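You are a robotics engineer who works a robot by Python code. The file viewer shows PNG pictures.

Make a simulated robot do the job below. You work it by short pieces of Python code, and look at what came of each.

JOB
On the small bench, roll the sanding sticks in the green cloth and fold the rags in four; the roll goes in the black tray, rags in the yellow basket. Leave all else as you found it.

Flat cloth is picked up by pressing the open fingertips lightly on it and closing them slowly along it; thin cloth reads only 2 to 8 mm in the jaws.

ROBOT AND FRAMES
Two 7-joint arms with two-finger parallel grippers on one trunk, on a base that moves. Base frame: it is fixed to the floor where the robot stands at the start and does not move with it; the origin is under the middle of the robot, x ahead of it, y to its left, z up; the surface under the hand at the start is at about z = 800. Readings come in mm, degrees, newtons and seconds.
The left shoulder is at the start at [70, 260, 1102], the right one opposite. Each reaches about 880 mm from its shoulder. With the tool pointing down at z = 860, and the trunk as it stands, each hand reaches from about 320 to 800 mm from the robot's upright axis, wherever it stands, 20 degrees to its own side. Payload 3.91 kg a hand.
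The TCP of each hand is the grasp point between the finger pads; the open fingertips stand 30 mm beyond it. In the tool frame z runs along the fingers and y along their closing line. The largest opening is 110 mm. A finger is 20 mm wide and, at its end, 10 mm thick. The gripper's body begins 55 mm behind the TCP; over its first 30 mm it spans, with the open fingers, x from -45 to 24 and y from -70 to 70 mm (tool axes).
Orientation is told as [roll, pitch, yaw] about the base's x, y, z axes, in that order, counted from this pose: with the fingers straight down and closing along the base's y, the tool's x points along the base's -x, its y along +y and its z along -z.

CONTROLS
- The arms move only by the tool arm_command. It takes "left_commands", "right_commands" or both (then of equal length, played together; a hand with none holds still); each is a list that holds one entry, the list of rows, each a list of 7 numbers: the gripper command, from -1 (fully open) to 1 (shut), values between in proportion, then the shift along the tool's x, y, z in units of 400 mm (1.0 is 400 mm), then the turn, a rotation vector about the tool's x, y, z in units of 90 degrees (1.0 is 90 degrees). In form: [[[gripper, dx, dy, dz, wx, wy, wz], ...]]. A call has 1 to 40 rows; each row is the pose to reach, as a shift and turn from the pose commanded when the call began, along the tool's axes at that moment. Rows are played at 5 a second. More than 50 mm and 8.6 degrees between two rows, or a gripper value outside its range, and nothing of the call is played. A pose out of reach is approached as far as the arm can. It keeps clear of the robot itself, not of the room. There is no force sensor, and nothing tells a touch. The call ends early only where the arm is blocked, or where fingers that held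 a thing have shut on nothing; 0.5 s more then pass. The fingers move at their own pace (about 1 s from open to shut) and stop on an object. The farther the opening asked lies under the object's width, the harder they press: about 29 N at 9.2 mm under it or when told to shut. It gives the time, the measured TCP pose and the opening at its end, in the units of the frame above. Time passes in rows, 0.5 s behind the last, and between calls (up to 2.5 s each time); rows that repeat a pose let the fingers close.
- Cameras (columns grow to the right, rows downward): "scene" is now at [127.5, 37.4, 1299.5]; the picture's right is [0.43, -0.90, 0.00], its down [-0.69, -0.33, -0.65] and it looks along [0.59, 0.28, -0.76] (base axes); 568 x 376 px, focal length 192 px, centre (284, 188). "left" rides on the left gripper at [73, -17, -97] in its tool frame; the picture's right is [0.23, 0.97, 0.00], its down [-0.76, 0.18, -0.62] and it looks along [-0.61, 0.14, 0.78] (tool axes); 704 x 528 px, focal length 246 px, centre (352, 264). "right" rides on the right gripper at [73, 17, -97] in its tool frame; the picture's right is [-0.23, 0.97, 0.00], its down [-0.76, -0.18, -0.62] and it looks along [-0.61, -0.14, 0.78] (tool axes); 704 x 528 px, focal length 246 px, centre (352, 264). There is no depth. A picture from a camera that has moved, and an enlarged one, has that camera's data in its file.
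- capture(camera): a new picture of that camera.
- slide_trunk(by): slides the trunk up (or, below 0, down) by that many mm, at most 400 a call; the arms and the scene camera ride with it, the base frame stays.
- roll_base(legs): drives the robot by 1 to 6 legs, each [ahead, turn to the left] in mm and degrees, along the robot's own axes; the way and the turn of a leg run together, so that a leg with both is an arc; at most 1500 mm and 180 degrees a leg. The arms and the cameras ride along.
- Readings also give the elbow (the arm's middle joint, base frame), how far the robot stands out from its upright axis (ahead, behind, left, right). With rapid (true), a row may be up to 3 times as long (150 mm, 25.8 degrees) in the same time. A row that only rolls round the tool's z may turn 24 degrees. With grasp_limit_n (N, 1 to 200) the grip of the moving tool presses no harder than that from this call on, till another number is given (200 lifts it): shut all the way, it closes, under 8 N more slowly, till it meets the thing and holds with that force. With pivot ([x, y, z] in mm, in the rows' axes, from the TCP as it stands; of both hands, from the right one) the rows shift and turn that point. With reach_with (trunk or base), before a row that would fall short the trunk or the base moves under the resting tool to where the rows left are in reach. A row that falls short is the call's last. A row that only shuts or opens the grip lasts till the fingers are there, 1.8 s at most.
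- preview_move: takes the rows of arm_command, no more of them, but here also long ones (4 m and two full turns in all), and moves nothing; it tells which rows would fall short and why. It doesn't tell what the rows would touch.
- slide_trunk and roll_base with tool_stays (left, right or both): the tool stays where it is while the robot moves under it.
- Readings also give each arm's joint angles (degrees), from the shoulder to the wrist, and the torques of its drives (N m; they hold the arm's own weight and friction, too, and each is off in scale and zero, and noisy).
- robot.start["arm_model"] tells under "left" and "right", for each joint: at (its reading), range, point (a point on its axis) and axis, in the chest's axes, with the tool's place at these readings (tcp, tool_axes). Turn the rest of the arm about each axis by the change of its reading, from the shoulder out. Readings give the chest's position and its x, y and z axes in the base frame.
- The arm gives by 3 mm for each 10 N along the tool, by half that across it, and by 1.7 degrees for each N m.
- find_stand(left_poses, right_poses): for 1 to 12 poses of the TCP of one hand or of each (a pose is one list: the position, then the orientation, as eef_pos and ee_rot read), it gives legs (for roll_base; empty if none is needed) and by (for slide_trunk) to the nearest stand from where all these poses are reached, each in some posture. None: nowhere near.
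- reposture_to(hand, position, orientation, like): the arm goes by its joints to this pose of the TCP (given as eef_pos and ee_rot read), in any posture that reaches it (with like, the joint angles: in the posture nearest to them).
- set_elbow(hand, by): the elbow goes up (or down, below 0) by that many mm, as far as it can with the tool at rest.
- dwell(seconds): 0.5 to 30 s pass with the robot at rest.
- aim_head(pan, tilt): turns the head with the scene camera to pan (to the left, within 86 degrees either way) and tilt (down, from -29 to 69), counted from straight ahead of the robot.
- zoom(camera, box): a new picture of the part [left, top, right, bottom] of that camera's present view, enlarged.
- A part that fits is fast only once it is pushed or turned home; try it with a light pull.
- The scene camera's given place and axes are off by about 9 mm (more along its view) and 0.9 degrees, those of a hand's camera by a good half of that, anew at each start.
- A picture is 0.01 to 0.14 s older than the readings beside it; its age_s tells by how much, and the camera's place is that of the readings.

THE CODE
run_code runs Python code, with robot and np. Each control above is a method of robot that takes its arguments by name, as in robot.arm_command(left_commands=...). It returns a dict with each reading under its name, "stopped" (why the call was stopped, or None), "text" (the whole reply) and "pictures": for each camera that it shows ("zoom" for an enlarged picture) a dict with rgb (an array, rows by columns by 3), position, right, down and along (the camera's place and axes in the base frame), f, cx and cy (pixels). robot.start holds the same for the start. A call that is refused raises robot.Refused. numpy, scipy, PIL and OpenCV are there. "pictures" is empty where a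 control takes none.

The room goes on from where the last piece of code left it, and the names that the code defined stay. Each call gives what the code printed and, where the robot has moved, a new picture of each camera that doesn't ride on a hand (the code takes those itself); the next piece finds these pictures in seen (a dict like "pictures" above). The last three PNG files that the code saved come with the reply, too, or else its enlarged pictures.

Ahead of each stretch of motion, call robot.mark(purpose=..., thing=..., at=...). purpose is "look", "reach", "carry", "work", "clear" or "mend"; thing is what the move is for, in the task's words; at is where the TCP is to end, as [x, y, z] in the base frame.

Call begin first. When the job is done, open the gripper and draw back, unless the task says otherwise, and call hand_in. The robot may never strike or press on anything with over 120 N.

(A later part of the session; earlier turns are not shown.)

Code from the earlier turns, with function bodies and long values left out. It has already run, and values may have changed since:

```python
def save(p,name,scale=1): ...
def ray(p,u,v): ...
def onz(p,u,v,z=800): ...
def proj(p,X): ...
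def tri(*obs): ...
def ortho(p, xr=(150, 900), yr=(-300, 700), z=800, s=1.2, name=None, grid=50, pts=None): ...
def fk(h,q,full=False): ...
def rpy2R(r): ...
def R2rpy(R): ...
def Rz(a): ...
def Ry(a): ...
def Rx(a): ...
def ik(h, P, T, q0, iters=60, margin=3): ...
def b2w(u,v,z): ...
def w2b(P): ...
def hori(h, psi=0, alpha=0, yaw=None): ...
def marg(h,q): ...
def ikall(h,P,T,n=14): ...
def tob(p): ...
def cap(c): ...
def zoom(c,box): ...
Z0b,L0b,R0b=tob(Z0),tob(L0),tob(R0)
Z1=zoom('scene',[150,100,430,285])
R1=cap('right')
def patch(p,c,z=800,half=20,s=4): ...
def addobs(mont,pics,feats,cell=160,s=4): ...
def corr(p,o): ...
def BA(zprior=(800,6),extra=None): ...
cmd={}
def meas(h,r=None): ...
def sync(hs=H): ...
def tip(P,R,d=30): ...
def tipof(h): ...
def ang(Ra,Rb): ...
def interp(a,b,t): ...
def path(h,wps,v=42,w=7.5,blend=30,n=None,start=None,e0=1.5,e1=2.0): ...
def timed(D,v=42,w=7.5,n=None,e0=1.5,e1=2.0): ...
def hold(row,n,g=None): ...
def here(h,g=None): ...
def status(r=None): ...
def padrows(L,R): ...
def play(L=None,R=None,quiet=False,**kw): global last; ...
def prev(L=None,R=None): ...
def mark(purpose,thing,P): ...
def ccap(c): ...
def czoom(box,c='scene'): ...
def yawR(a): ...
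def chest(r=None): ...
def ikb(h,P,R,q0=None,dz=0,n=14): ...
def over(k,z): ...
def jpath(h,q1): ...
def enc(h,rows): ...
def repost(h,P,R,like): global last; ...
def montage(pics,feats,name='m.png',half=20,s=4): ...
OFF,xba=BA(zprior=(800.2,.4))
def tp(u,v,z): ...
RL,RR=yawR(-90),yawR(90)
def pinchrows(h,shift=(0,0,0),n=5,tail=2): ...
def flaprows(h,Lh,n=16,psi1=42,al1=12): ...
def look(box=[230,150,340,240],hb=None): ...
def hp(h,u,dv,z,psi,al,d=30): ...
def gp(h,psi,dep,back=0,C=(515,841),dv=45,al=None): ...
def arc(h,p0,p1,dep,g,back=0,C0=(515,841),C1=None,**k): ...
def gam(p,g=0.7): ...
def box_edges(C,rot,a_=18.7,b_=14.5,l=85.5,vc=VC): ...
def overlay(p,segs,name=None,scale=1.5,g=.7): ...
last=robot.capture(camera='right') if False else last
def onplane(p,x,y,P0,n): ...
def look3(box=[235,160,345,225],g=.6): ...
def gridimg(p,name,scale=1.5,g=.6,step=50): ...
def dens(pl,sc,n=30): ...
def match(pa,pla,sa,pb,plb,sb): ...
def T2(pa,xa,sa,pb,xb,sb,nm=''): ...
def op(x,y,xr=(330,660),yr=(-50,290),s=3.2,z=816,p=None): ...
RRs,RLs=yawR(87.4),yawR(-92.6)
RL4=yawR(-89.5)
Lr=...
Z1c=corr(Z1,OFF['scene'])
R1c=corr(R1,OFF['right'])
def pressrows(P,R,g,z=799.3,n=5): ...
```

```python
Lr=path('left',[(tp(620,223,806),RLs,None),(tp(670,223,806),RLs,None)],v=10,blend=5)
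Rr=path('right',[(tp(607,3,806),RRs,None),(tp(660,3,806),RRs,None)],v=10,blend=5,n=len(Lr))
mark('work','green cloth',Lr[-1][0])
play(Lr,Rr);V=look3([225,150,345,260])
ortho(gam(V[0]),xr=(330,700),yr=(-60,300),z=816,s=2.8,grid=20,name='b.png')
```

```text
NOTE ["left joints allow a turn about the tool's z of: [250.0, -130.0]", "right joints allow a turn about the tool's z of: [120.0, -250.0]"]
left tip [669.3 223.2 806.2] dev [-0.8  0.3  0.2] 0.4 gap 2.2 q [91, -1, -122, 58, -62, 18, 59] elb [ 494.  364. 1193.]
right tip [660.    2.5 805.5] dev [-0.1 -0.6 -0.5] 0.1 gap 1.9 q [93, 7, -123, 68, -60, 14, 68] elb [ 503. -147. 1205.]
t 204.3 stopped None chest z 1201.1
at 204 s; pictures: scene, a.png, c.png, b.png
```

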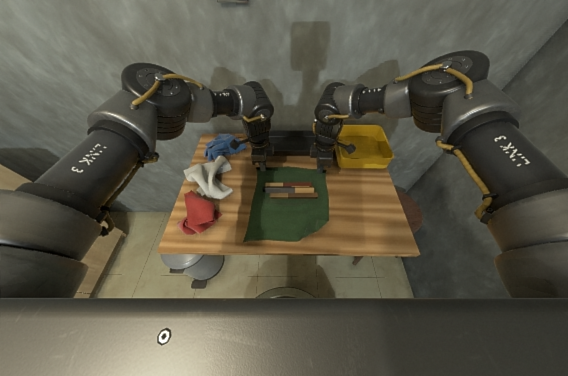

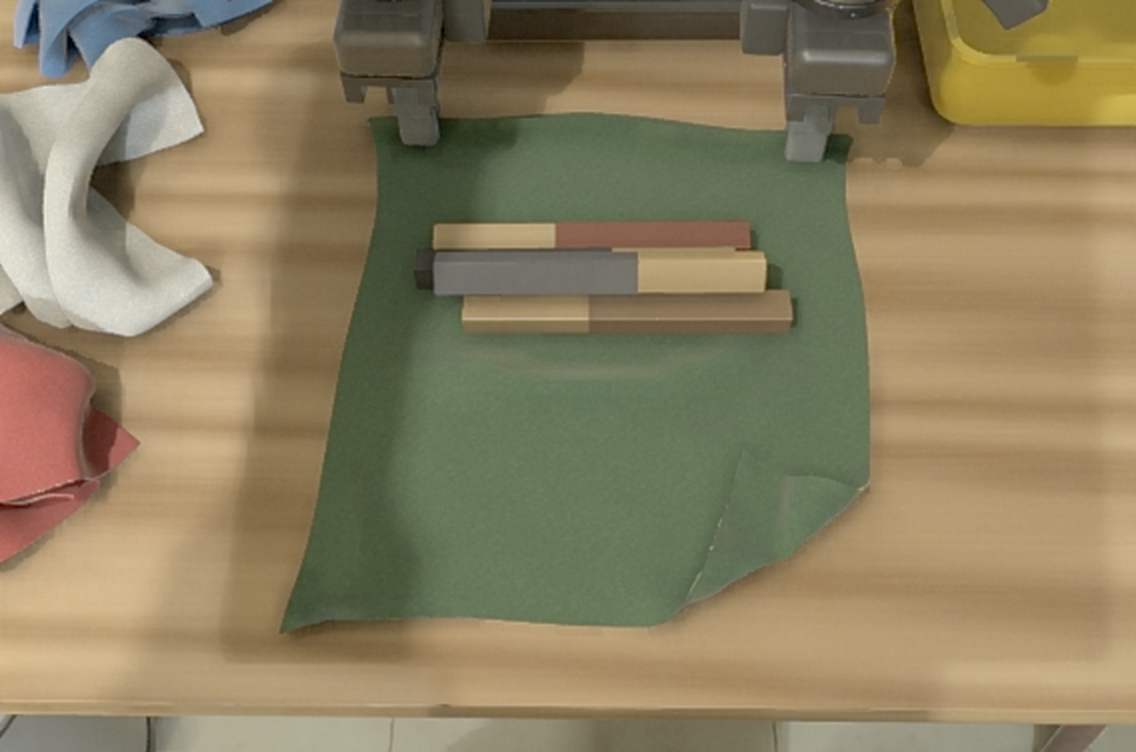

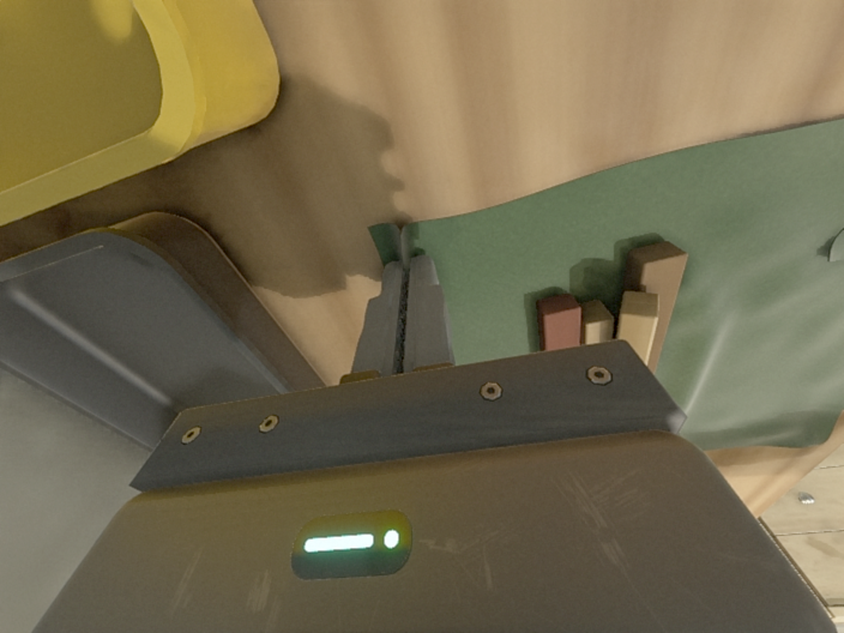

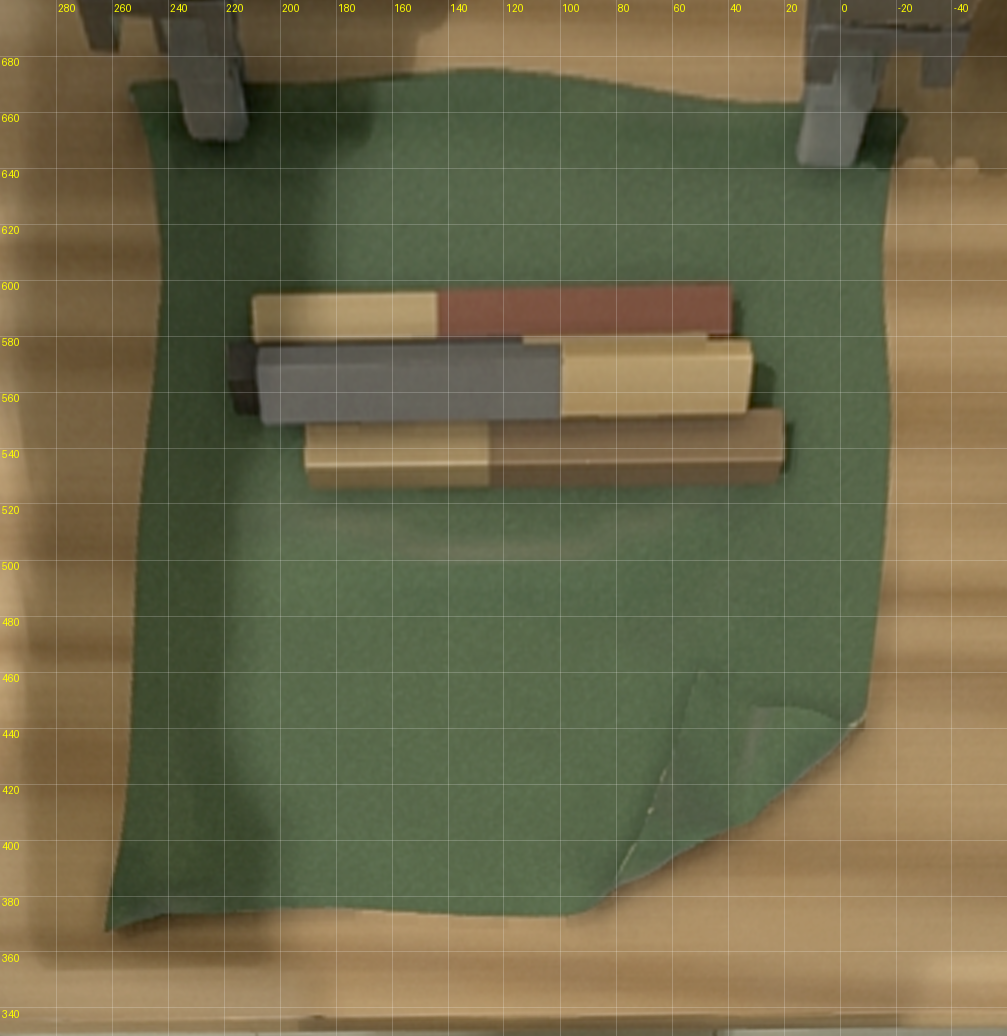

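```python
def wraprows(h,hull,L,v,psi1,al1,yaw0,n=None,slack=2,endang=None,vv=16):
    # the pinch moves on the involute of the hull (list of (u,z)); L is the cloth from hull[0] to the pinch
    hull=np.array(hull,float);P0,R0_=cmd[h];t0=P0+R0_[:,2]*30
    pts=[];rem=L;d=np.array([t0[0],t0[2]])-hull[0];a0=np.arctan2(d[1],d[0]);sg=1 if d[0]>0 else -1
    for i in range(len(hull)-1):
        e=hull[i+1]-hull[i];le=np.linalg.norm(e);a1=np.arctan2(e[1],e[0])
        while (a1-a0)*sg<-1e-6: a1+=2*np.pi*sg
        lastseg=rem<=le or i==len(hull)-2
        if lastseg and endang is not None: a1-=sg*np.radians(endang)
        for a_ in np.linspace(a0,a1,max(2,int(abs(a1-a0)*12))): pts.append(hull[i]+rem*np.array([np.cos(a_),np.sin(a_)]))
        if lastseg: break
        rem-=le+slack/2;a0=a1
    pts=np.array(pts);s=np.r_[0,np.cumsum(np.linalg.norm(np.diff(pts,axis=0),axis=1))];s/=s[-1]
    R1_=hori(h,psi1,al1,yaw0);D=[]
    for q,t in zip(pts,s):
        k=np.clip((t-.05)/.95,0,1);R=interp((P0,R0_),(P0,R1_),k)[1]
        D.append((tip([q[0],t0[1]+(v-t0[1])*t,q[1]],R),R,0))
    return timed(D,v=vv,w=6,n=n)
hull=[(598,801.5),(598,817),(568,832.5),(556,834),(534,817),(534,801)]
Lr=wraprows('left',hull,72,226,-45,18,-90,n=14,endang=10);Rr=wraprows('right',hull,63,4,-45,18,90,n=14,endang=10)
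for r_ in (Lr,Rr): print([(x[0]+x[1][:,2]*30).round().tolist() for x in r_[::2]+r_[-1:]])
prev(Lr,Rr)
mark('work','green cloth',Lr[-1][0])
play(Lr,Rr);V=look3([235,160,345,230])
```

```text
[[669.0, 223.0, 811.0], [660.0, 224.0, 837.0], [642.0, 224.0, 859.0], [617.0, 224.0, 871.0], [591.0, 225.0, 872.0], [566.0, 225.0, 862.0], [549.0, 226.0, 842.0], [549.0, 226.0, 830.0], [549.0, 226.0, 830.0]]
[[660.0, 3.0, 811.0], [652.0, 3.0, 834.0], [636.0, 3.0, 852.0], [614.0, 4.0, 862.0], [591.0, 4.0, 863.0], [570.0, 4.0, 854.0], [557.0, 4.0, 838.0], [557.0, 4.0, 836.0]]
15 rows: every row is in reach
NOTE ["left joints allow a turn about the tool's z of: [230.0, -140.0]", "right joints allow a turn about the tool's z of: [140.0, -220.0]"]
left tip [548.1 225.4 830.9] dev [-1.  -0.6  0.5] 0.2 gap 2.2 q [80, 30, -120, 126, -21, -65, 50] elb [ 447.  558. 1129.]
right tip [555.6   3.7 835. ] dev [-1.2 -0.2 -0.9] 0.3 gap 1.9 q [80, 37, -120, 128, -14, -64, 41] elb [ 436. -335. 1130.]
t 207.8 stopped None chest z 1201.8
at 210 s; pictures: scene, a.png, b.png, c.png
```

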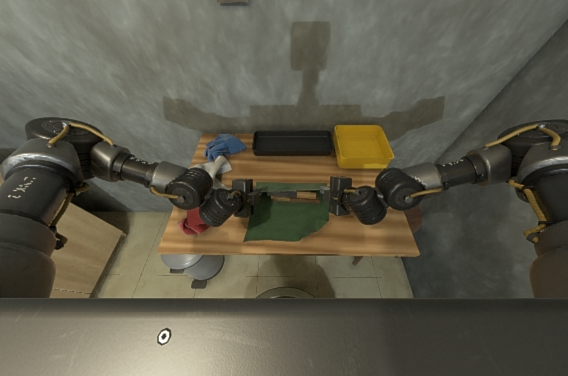

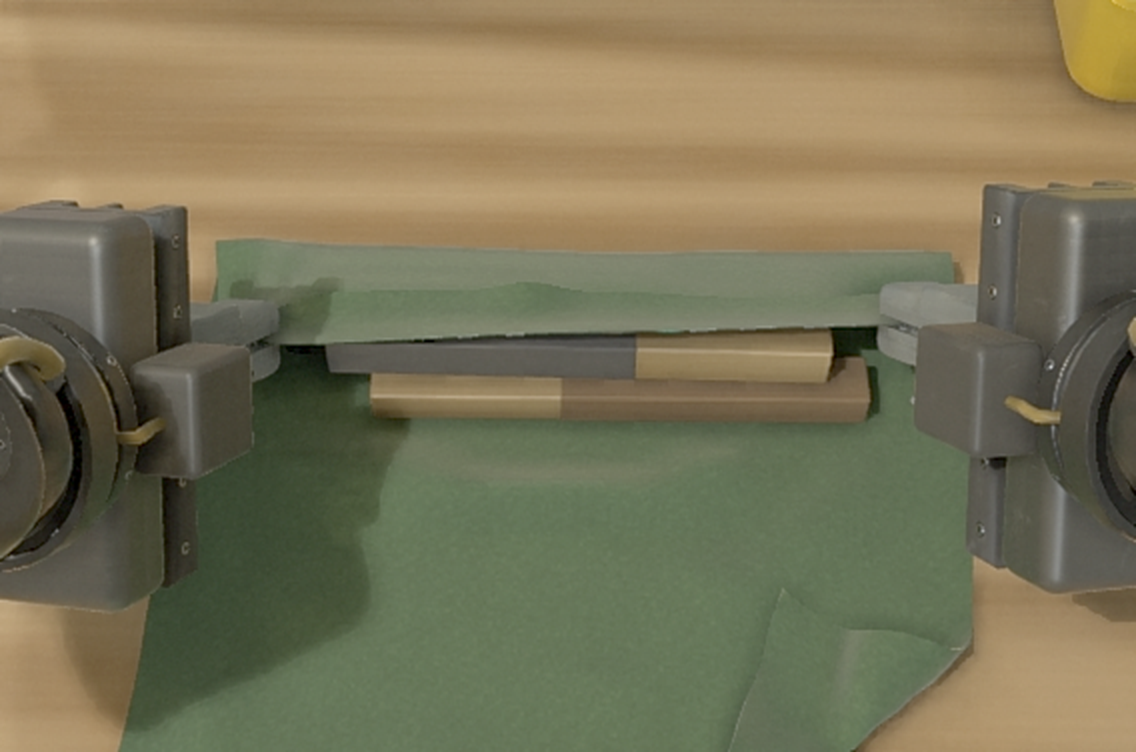

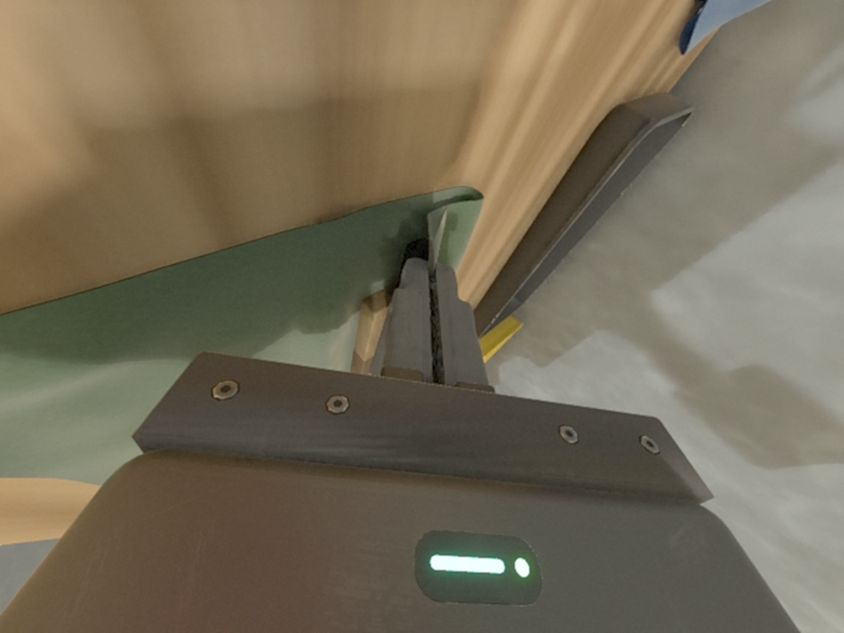

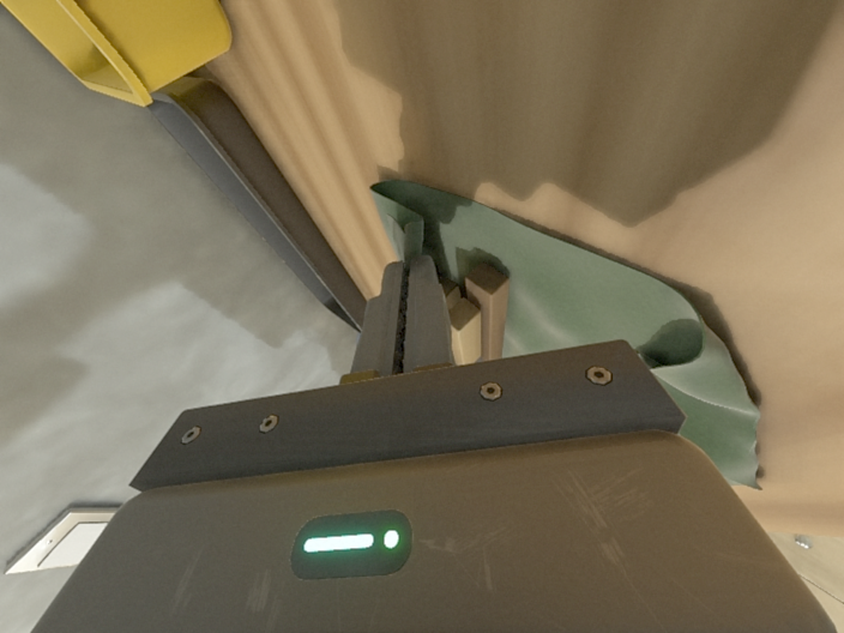

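```python
print(onz(V[0],300,126,812),onz(V[0],110,120,810),onz(V[0],475,127,810))
rows={}
for h,u,v,z in [('left',539,226,825),('right',546,4,828)]:
    R=cmd[h][1];R2_=hori(h,-25,15)
    a_=path(h,[(tip([u,v,z],R),R,None)],n=3)
    a_+=hold(a_[-1],2,20)
    a_+=path(h,[(tip([u-32,v,z+2],R),R,20),(tip([u-60,v,870],R2_),R2_,20)],start=a_[-1],v=14,w=6,blend=15)
    rows[h]=a_
prev(rows['left'],rows['right'])
play(rows['left'],rows['right']);V=look3([230,160,345,250])
```

```text
[598.25377371 106.90136599 812.        ] [603.45446498 245.92157217 810.        ] [600.36887155 -20.19160599 810.        ]
13 rows: every row is in reach
NOTE ["left joints allow a turn about the tool's z of: [280.0, -60.0]", "right joints allow a turn about the tool's z of: [70.0, -270.0]"]
left tip [478.7 226.8 870.2] dev [-0.3  0.8  0.1] 0.2 gap 20.3 q [101, 16, -123, 136, -54, -42, 106] elb [ 481.  475. 1255.]
right tip [485.6   2.9 869.1] dev [-0.4 -1.  -0.9] 0.2 gap 20.0 q [102, 22, -127, 138, -50, -43, 101] elb [ 481. -247. 1259.]
t 214.4 stopped None chest z 1201.7
at 214 s; pictures: scene, a.png, b.png, c.png
```

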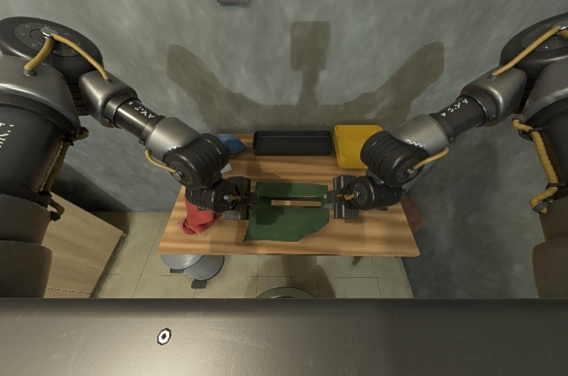

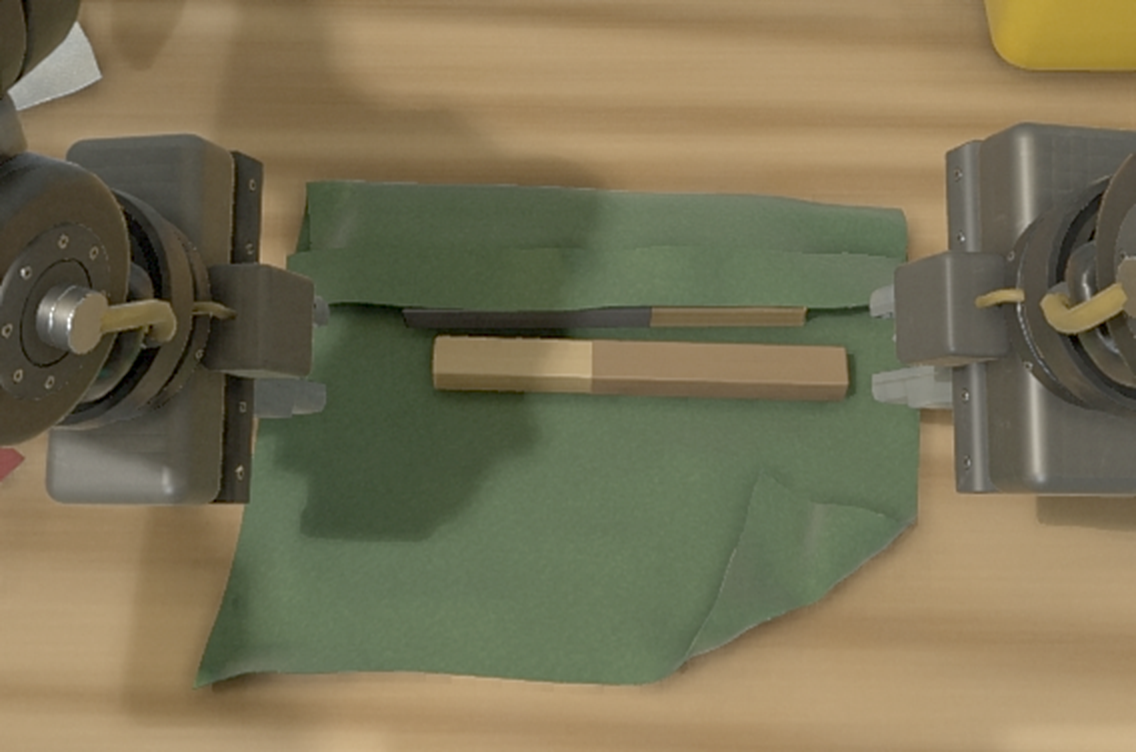

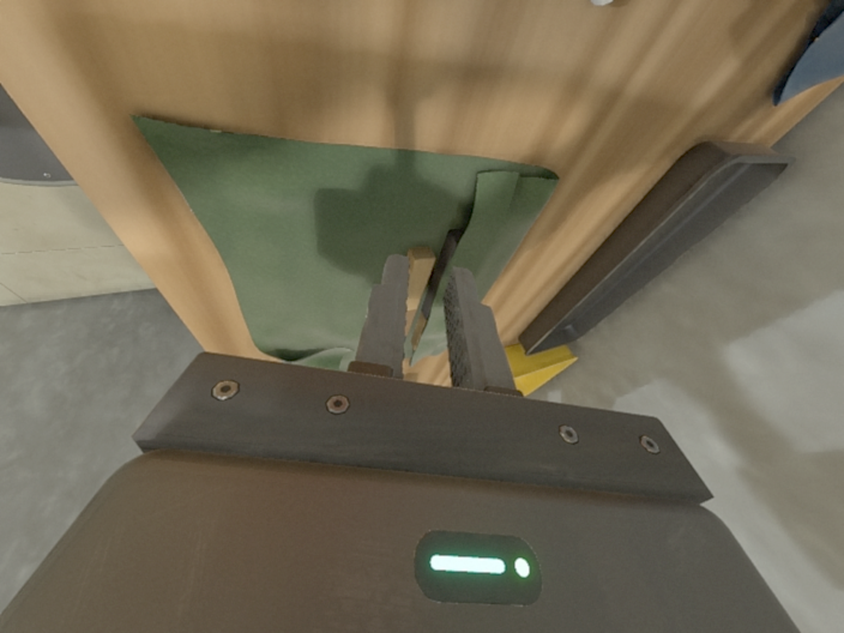

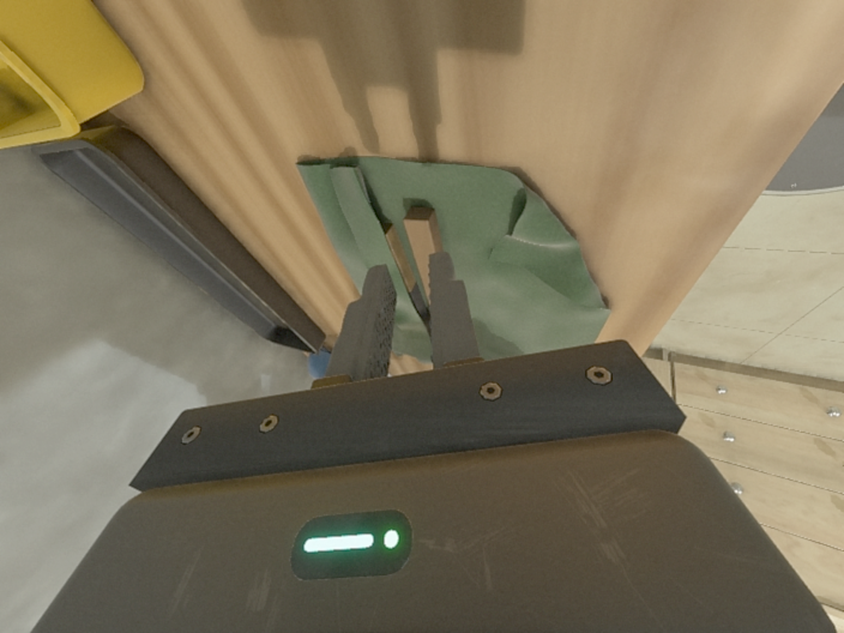

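```python
a=czoom([250,172,335,218]);ortho(gam(a),xr=(470,630),yr=(-40,270),z=817,s=4,grid=20,name='a.png')
lz=czoom([320,120,480,310],'left');gridimg(lz,'b.png',1.6,.6)
rz=czoom([235,115,400,290],'right');gridimg(rz,'c.png',1.6,.6)
```

```text
at 214 s; pictures: a.png, b.png, c.png
```

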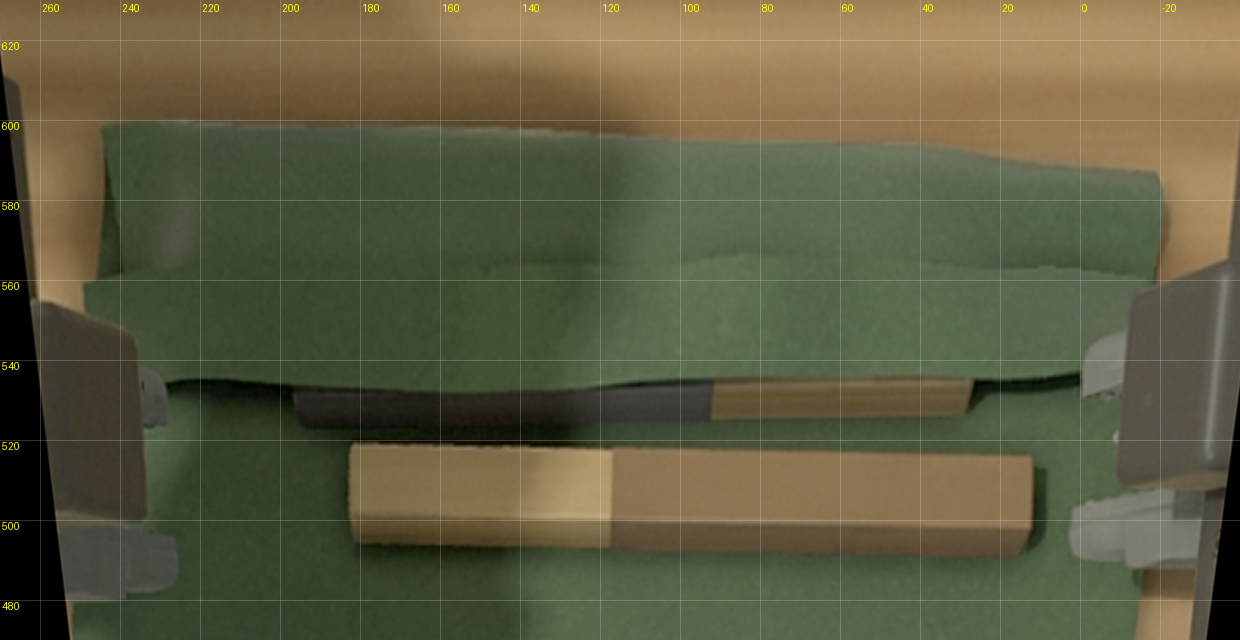

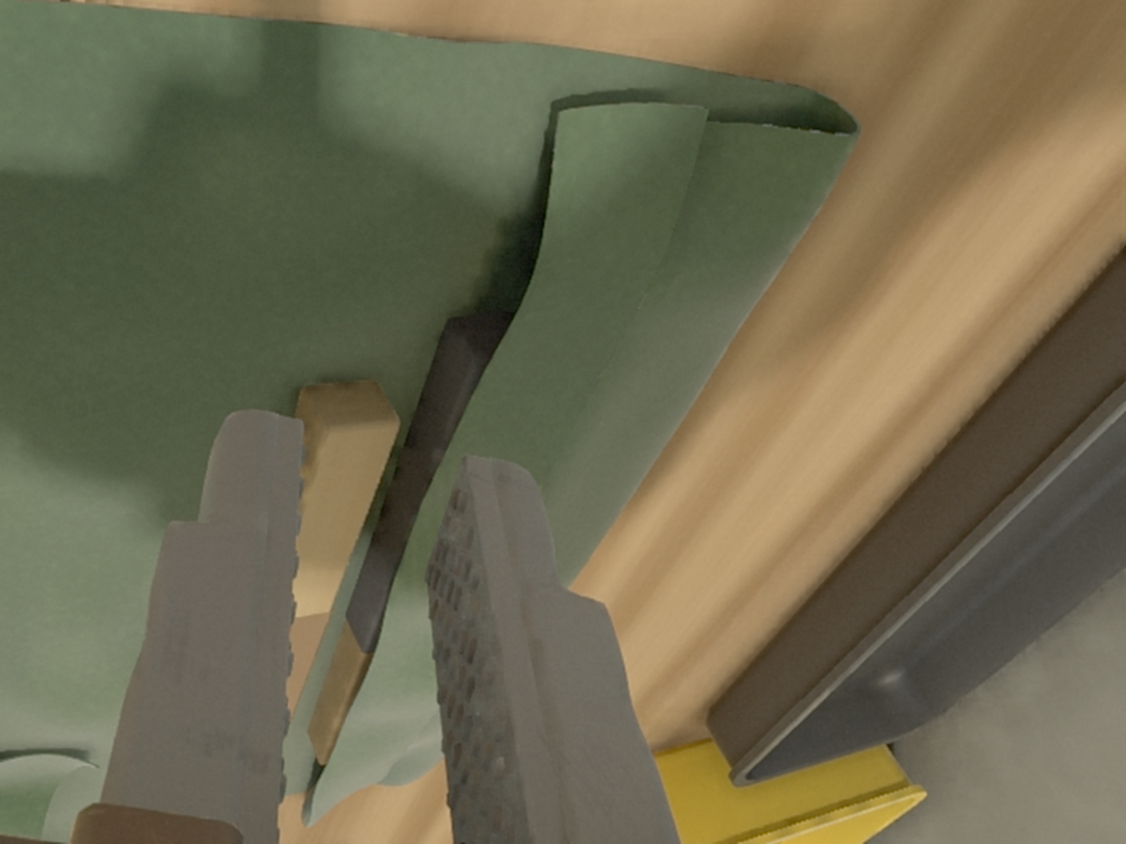

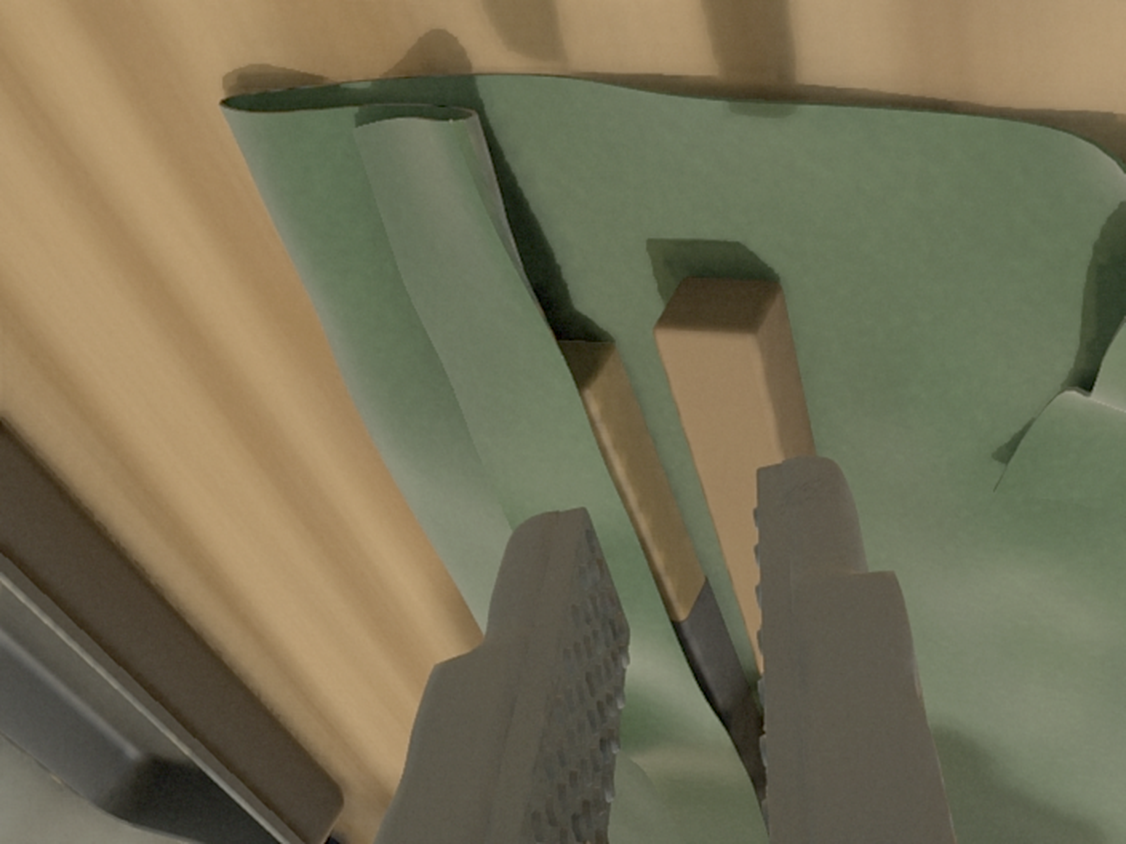

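```python
RFl=yawR(180)
Lr=path('left',[(tp(550,130,870),yawR(-165),40),(tp(554,122,860),RFl,None),(tp(554,122,826),RFl,None)],blend=15,v=32,w=8)
Lr+=pressrows((554,122),RFl,40,z=816.4)[1:]
mark('mend','green cloth',Lr[-1][0])
prev(Lr);play(Lr);V=look3([230,160,345,250])
```

```text
23 rows: every row is in reach
NOTE ["left joints allow a turn about the tool's z of: [180.0, -180.0]"]
left tip [553.8 121.6 822. ] dev [-0.6 -0.5  5.6] 0.7 gap 2.2 q [98, -8, -123, 84, -57, 11, 2] elb [ 486.  317. 1237.]
right tip [484.9   3.4 869.5] dev [-1.1 -0.5 -0.5] 0.3 gap 20.0 q [102, 22, -127, 138, -50, -43, 101] elb [ 481. -247. 1259.]
t 219.3 stopped None chest z 1201.3
at 219 s; pictures: scene, a.png, b.png, c.png
```

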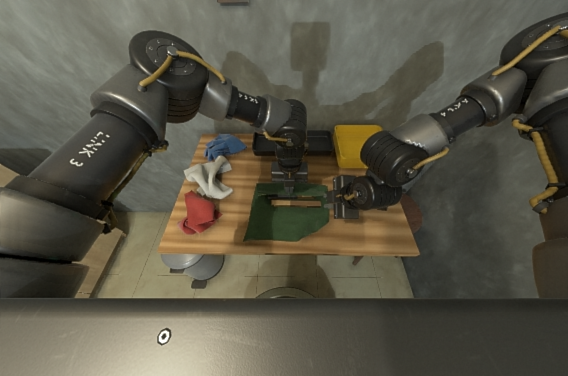

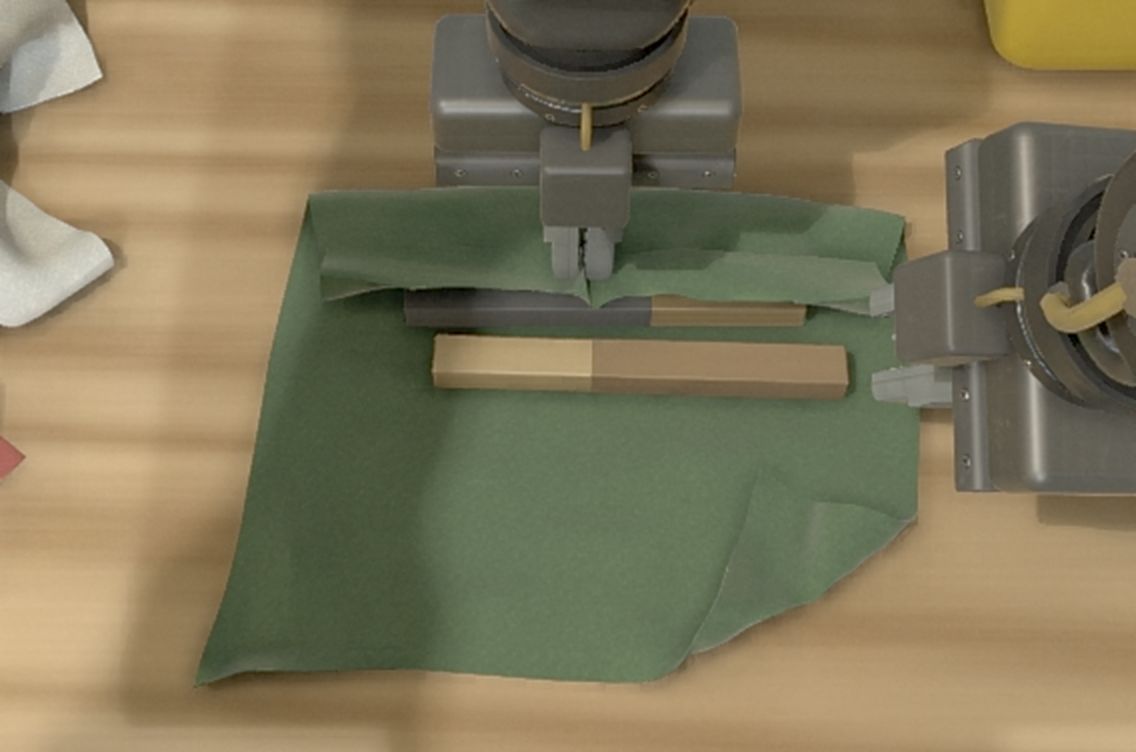

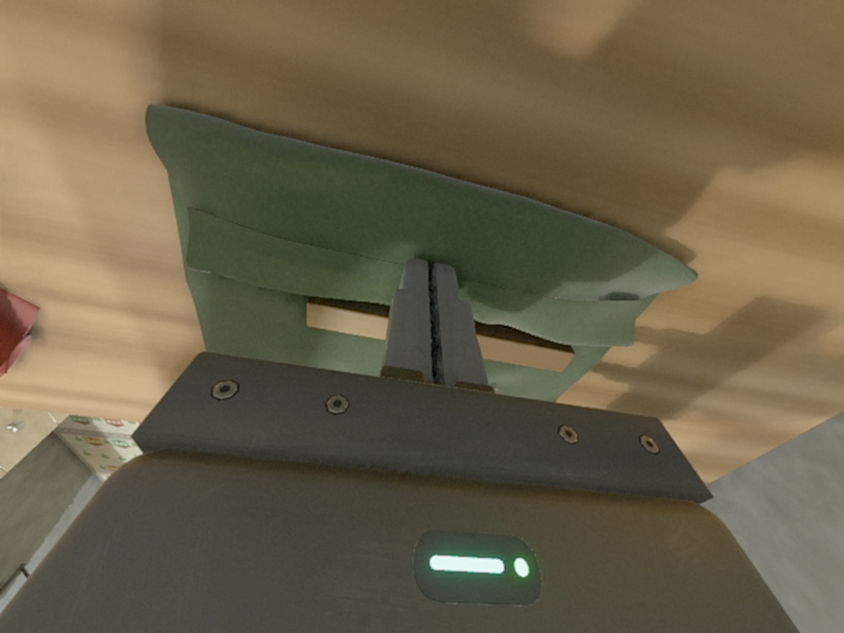

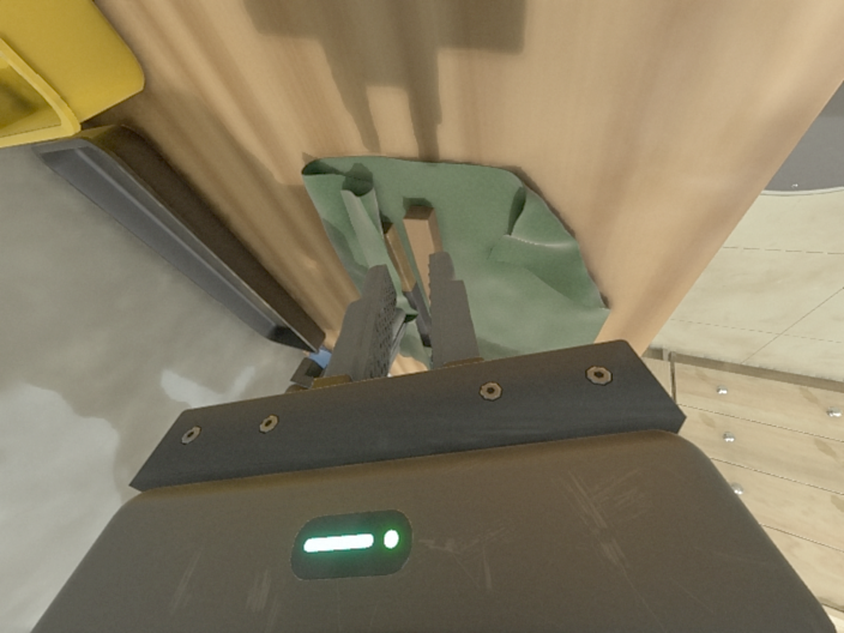

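```python
Ra=hori('left',0,15,180);Rb=hori('left',0,32,180)
Lr=path('left',[(tp(562,122,868),RFl,None),(tip([615,124,888],Ra),Ra,None),(tip([668,126,835],Rb),Rb,None)],blend=30,v=18,w=6)
mark('mend','green cloth',Lr[-1][0])
prev(Lr);play(Lr);V=look3([230,150,345,240])
ortho(gam(V[0]),xr=(470,700),yr=(-40,270),z=816,s=4,grid=20,name='b.png')
```

```text
12 rows: every row is in reach
NOTE ["left joints allow a turn about the tool's z of: [170.0, -230.0]"]
left tip [667.9 126.4 835.2] dev [-0.2  0.4  0.2] 0.2 gap 2.1 q [89, 9, -117, 67, -35, 24, -22] elb [ 492.  428. 1181.]
right tip [485.7   3.3 869.2] dev [-0.3 -0.6 -0.8] 0.2 gap 20.0 q [102, 22, -127, 138, -50, -43, 101] elb [ 481. -247. 1259.]
t 222.2 stopped None chest z 1201.3
at 222 s; pictures: scene, a.png, c.png, b.png
```

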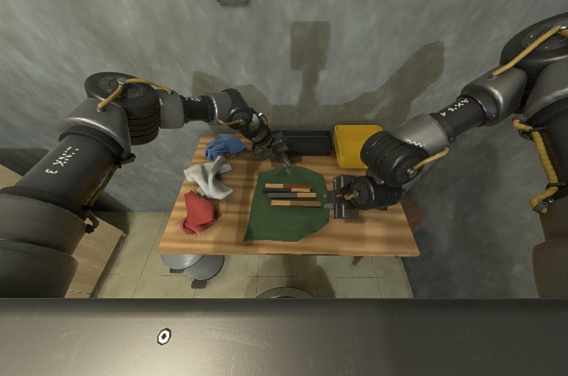

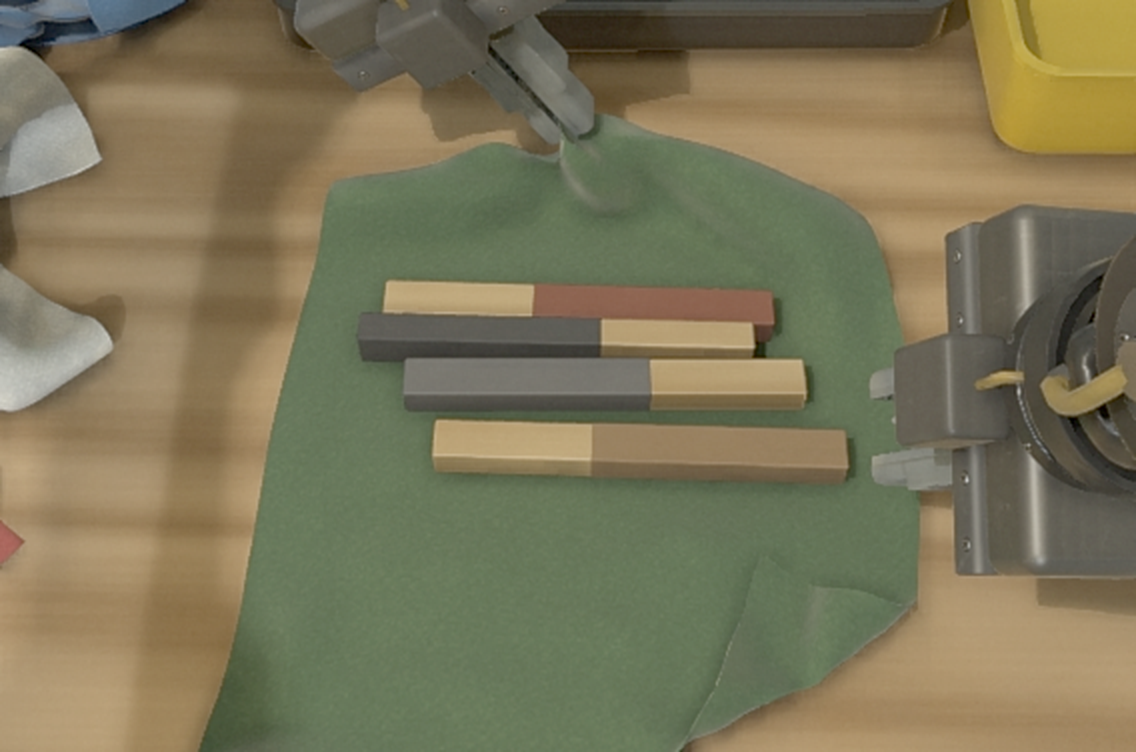

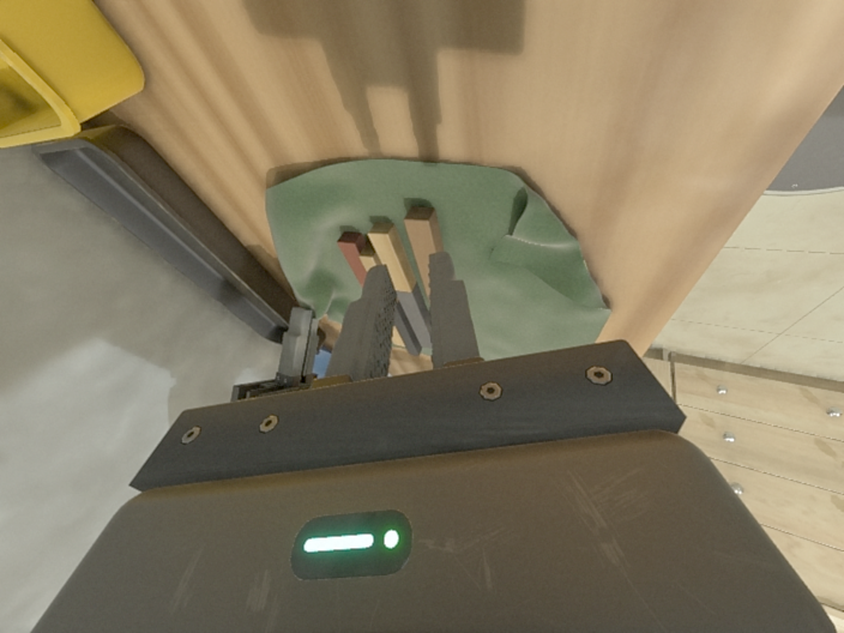

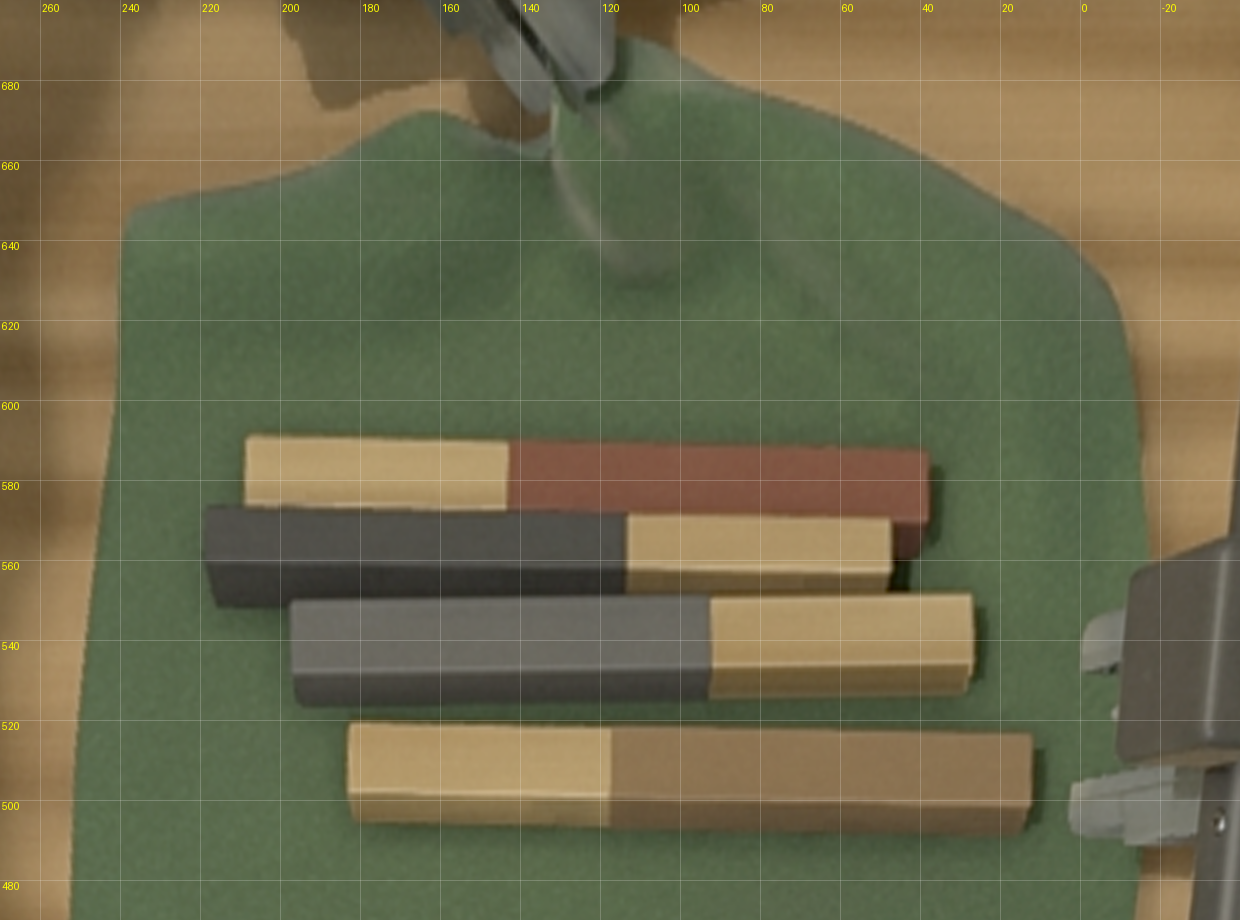

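```python
Rq=yawR(89.1);Rq2=yawR(90.4)
Rr=path('right',[(tp(506,97.5,855),Rq,30),(tp(506,97.5,808),Rq,None)],blend=22,v=30,e1=3)
Rr+=hold(Rr[-1],3,0)
mark('mend','sanding stick',Rr[-1][0])
prev(R=Rr);play(R=Rr,quiet=True);print(last['right_finger_gap'],tipof('right'))
Rr=path('right',[(tp(507,102,838),Rq,None),(tp(543.5,118,836),Rq2,None),(tp(543.5,118,823.2),Rq2,None)],blend=10,v=14,e1=2.5)
mark('carry','sanding stick',Rr[-1][0])
prev(R=Rr);play(R=Rr);V=look3([230,150,345,240])
```

```text
11 rows: every row is in reach
NOTE ["right joints allow a turn about the tool's z of: [80.0, -280.0]"]
18.7 [505.66308239  97.45133776 807.20009139]
8 rows: every row is in reach
NOTE ["right joints allow a turn about the tool's z of: [80.0, -280.0]"]
left tip [667.5 126.3 835.1] dev [-0.5  0.3  0.1] 0.1 gap 2.1 q [89, 9, -117, 67, -35, 23, -22] elb [ 492.  428. 1181.]
right tip [543.4 117.8 823.1] dev [-0.1 -0.2 -0.1] 0.3 gap 18.7 q [99, -3, -124, 91, -55, 9, 95] elb [ 497.  -78. 1246.]
t 227.2 stopped None chest z 1202.0
at 227 s; pictures: scene, a.png, b.png, c.png
```

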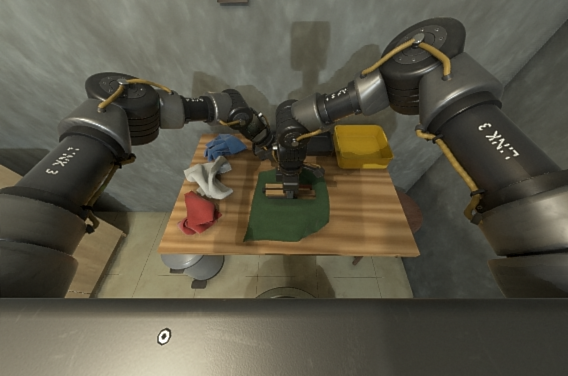

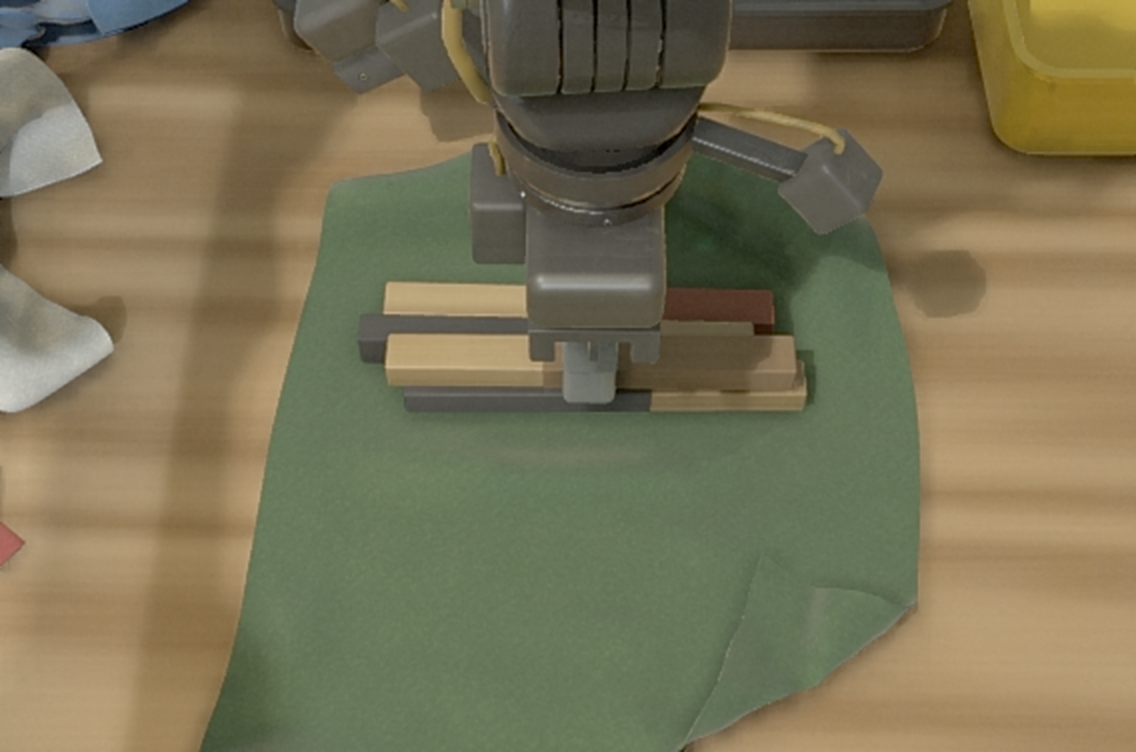

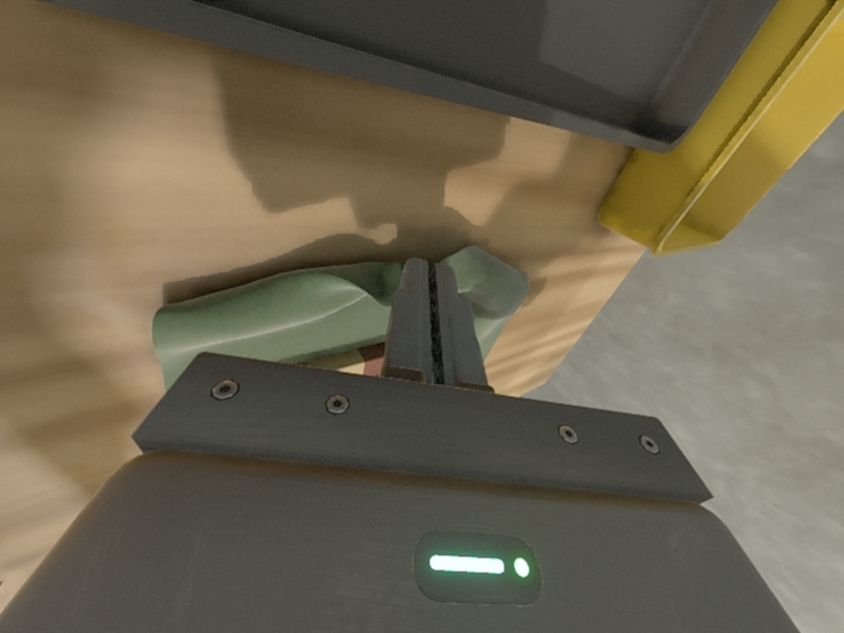

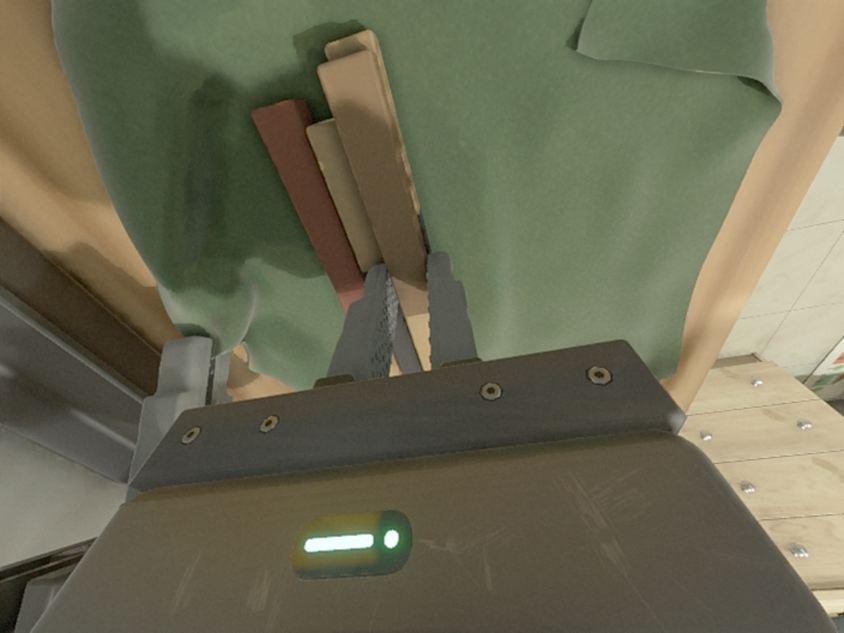

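```python
Rs=yawR(110)
Rr=hold(here('right'),2,26)+path('right',[(tp(541,112,856),Rq2,26),(tp(452,42,845),Rs,0),(tp(452,42,806),Rs,None)],blend=[14,20,0],v=30,e1=2.5)
Rr+=[(tp(452,42,802.2),Rs,0)]*2
Rr+=path('right',[(tp(415,17,801.8),Rs,0),(tp(376,-10,801.2),Rs,0)],start=Rr[-1],v=14)
Rr+=path('right',[(tp(368,-15,812),Rs,0),(tp(395,0,845),RR,40)],start=Rr[-1],v=18,blend=8)
mark('work','green cloth',tp(376,-10,801.2))
prev(R=Rr);play(R=Rr);V=look3([225,150,345,260])
ortho(gam(V[0]),xr=(330,700),yr=(-60,300),z=802,s=2.8,grid=20,name='b.png')
```

```text
27 rows: every row is in reach
NOTE ["right joints allow a turn about the tool's z of: [50.0, -290.0]"]
left tip [667.5 126.1 835. ] dev [-0.5  0.1 -0. ] 0.1 gap 2.1 q [89, 9, -117, 67, -35, 24, -22] elb [ 492.  428. 1181.]
right tip [ 3.945e+02 -7.000e-01  8.444e+02] dev [-0.7 -0.7 -0.6] 0.2 gap 40.0 q [103, 10, -124, 135, -58, -12, 118] elb [ 496. -169. 1267.]
t 233.4 stopped None chest z 1201.0
at 233 s; pictures: scene, a.png, c.png, b.png
```

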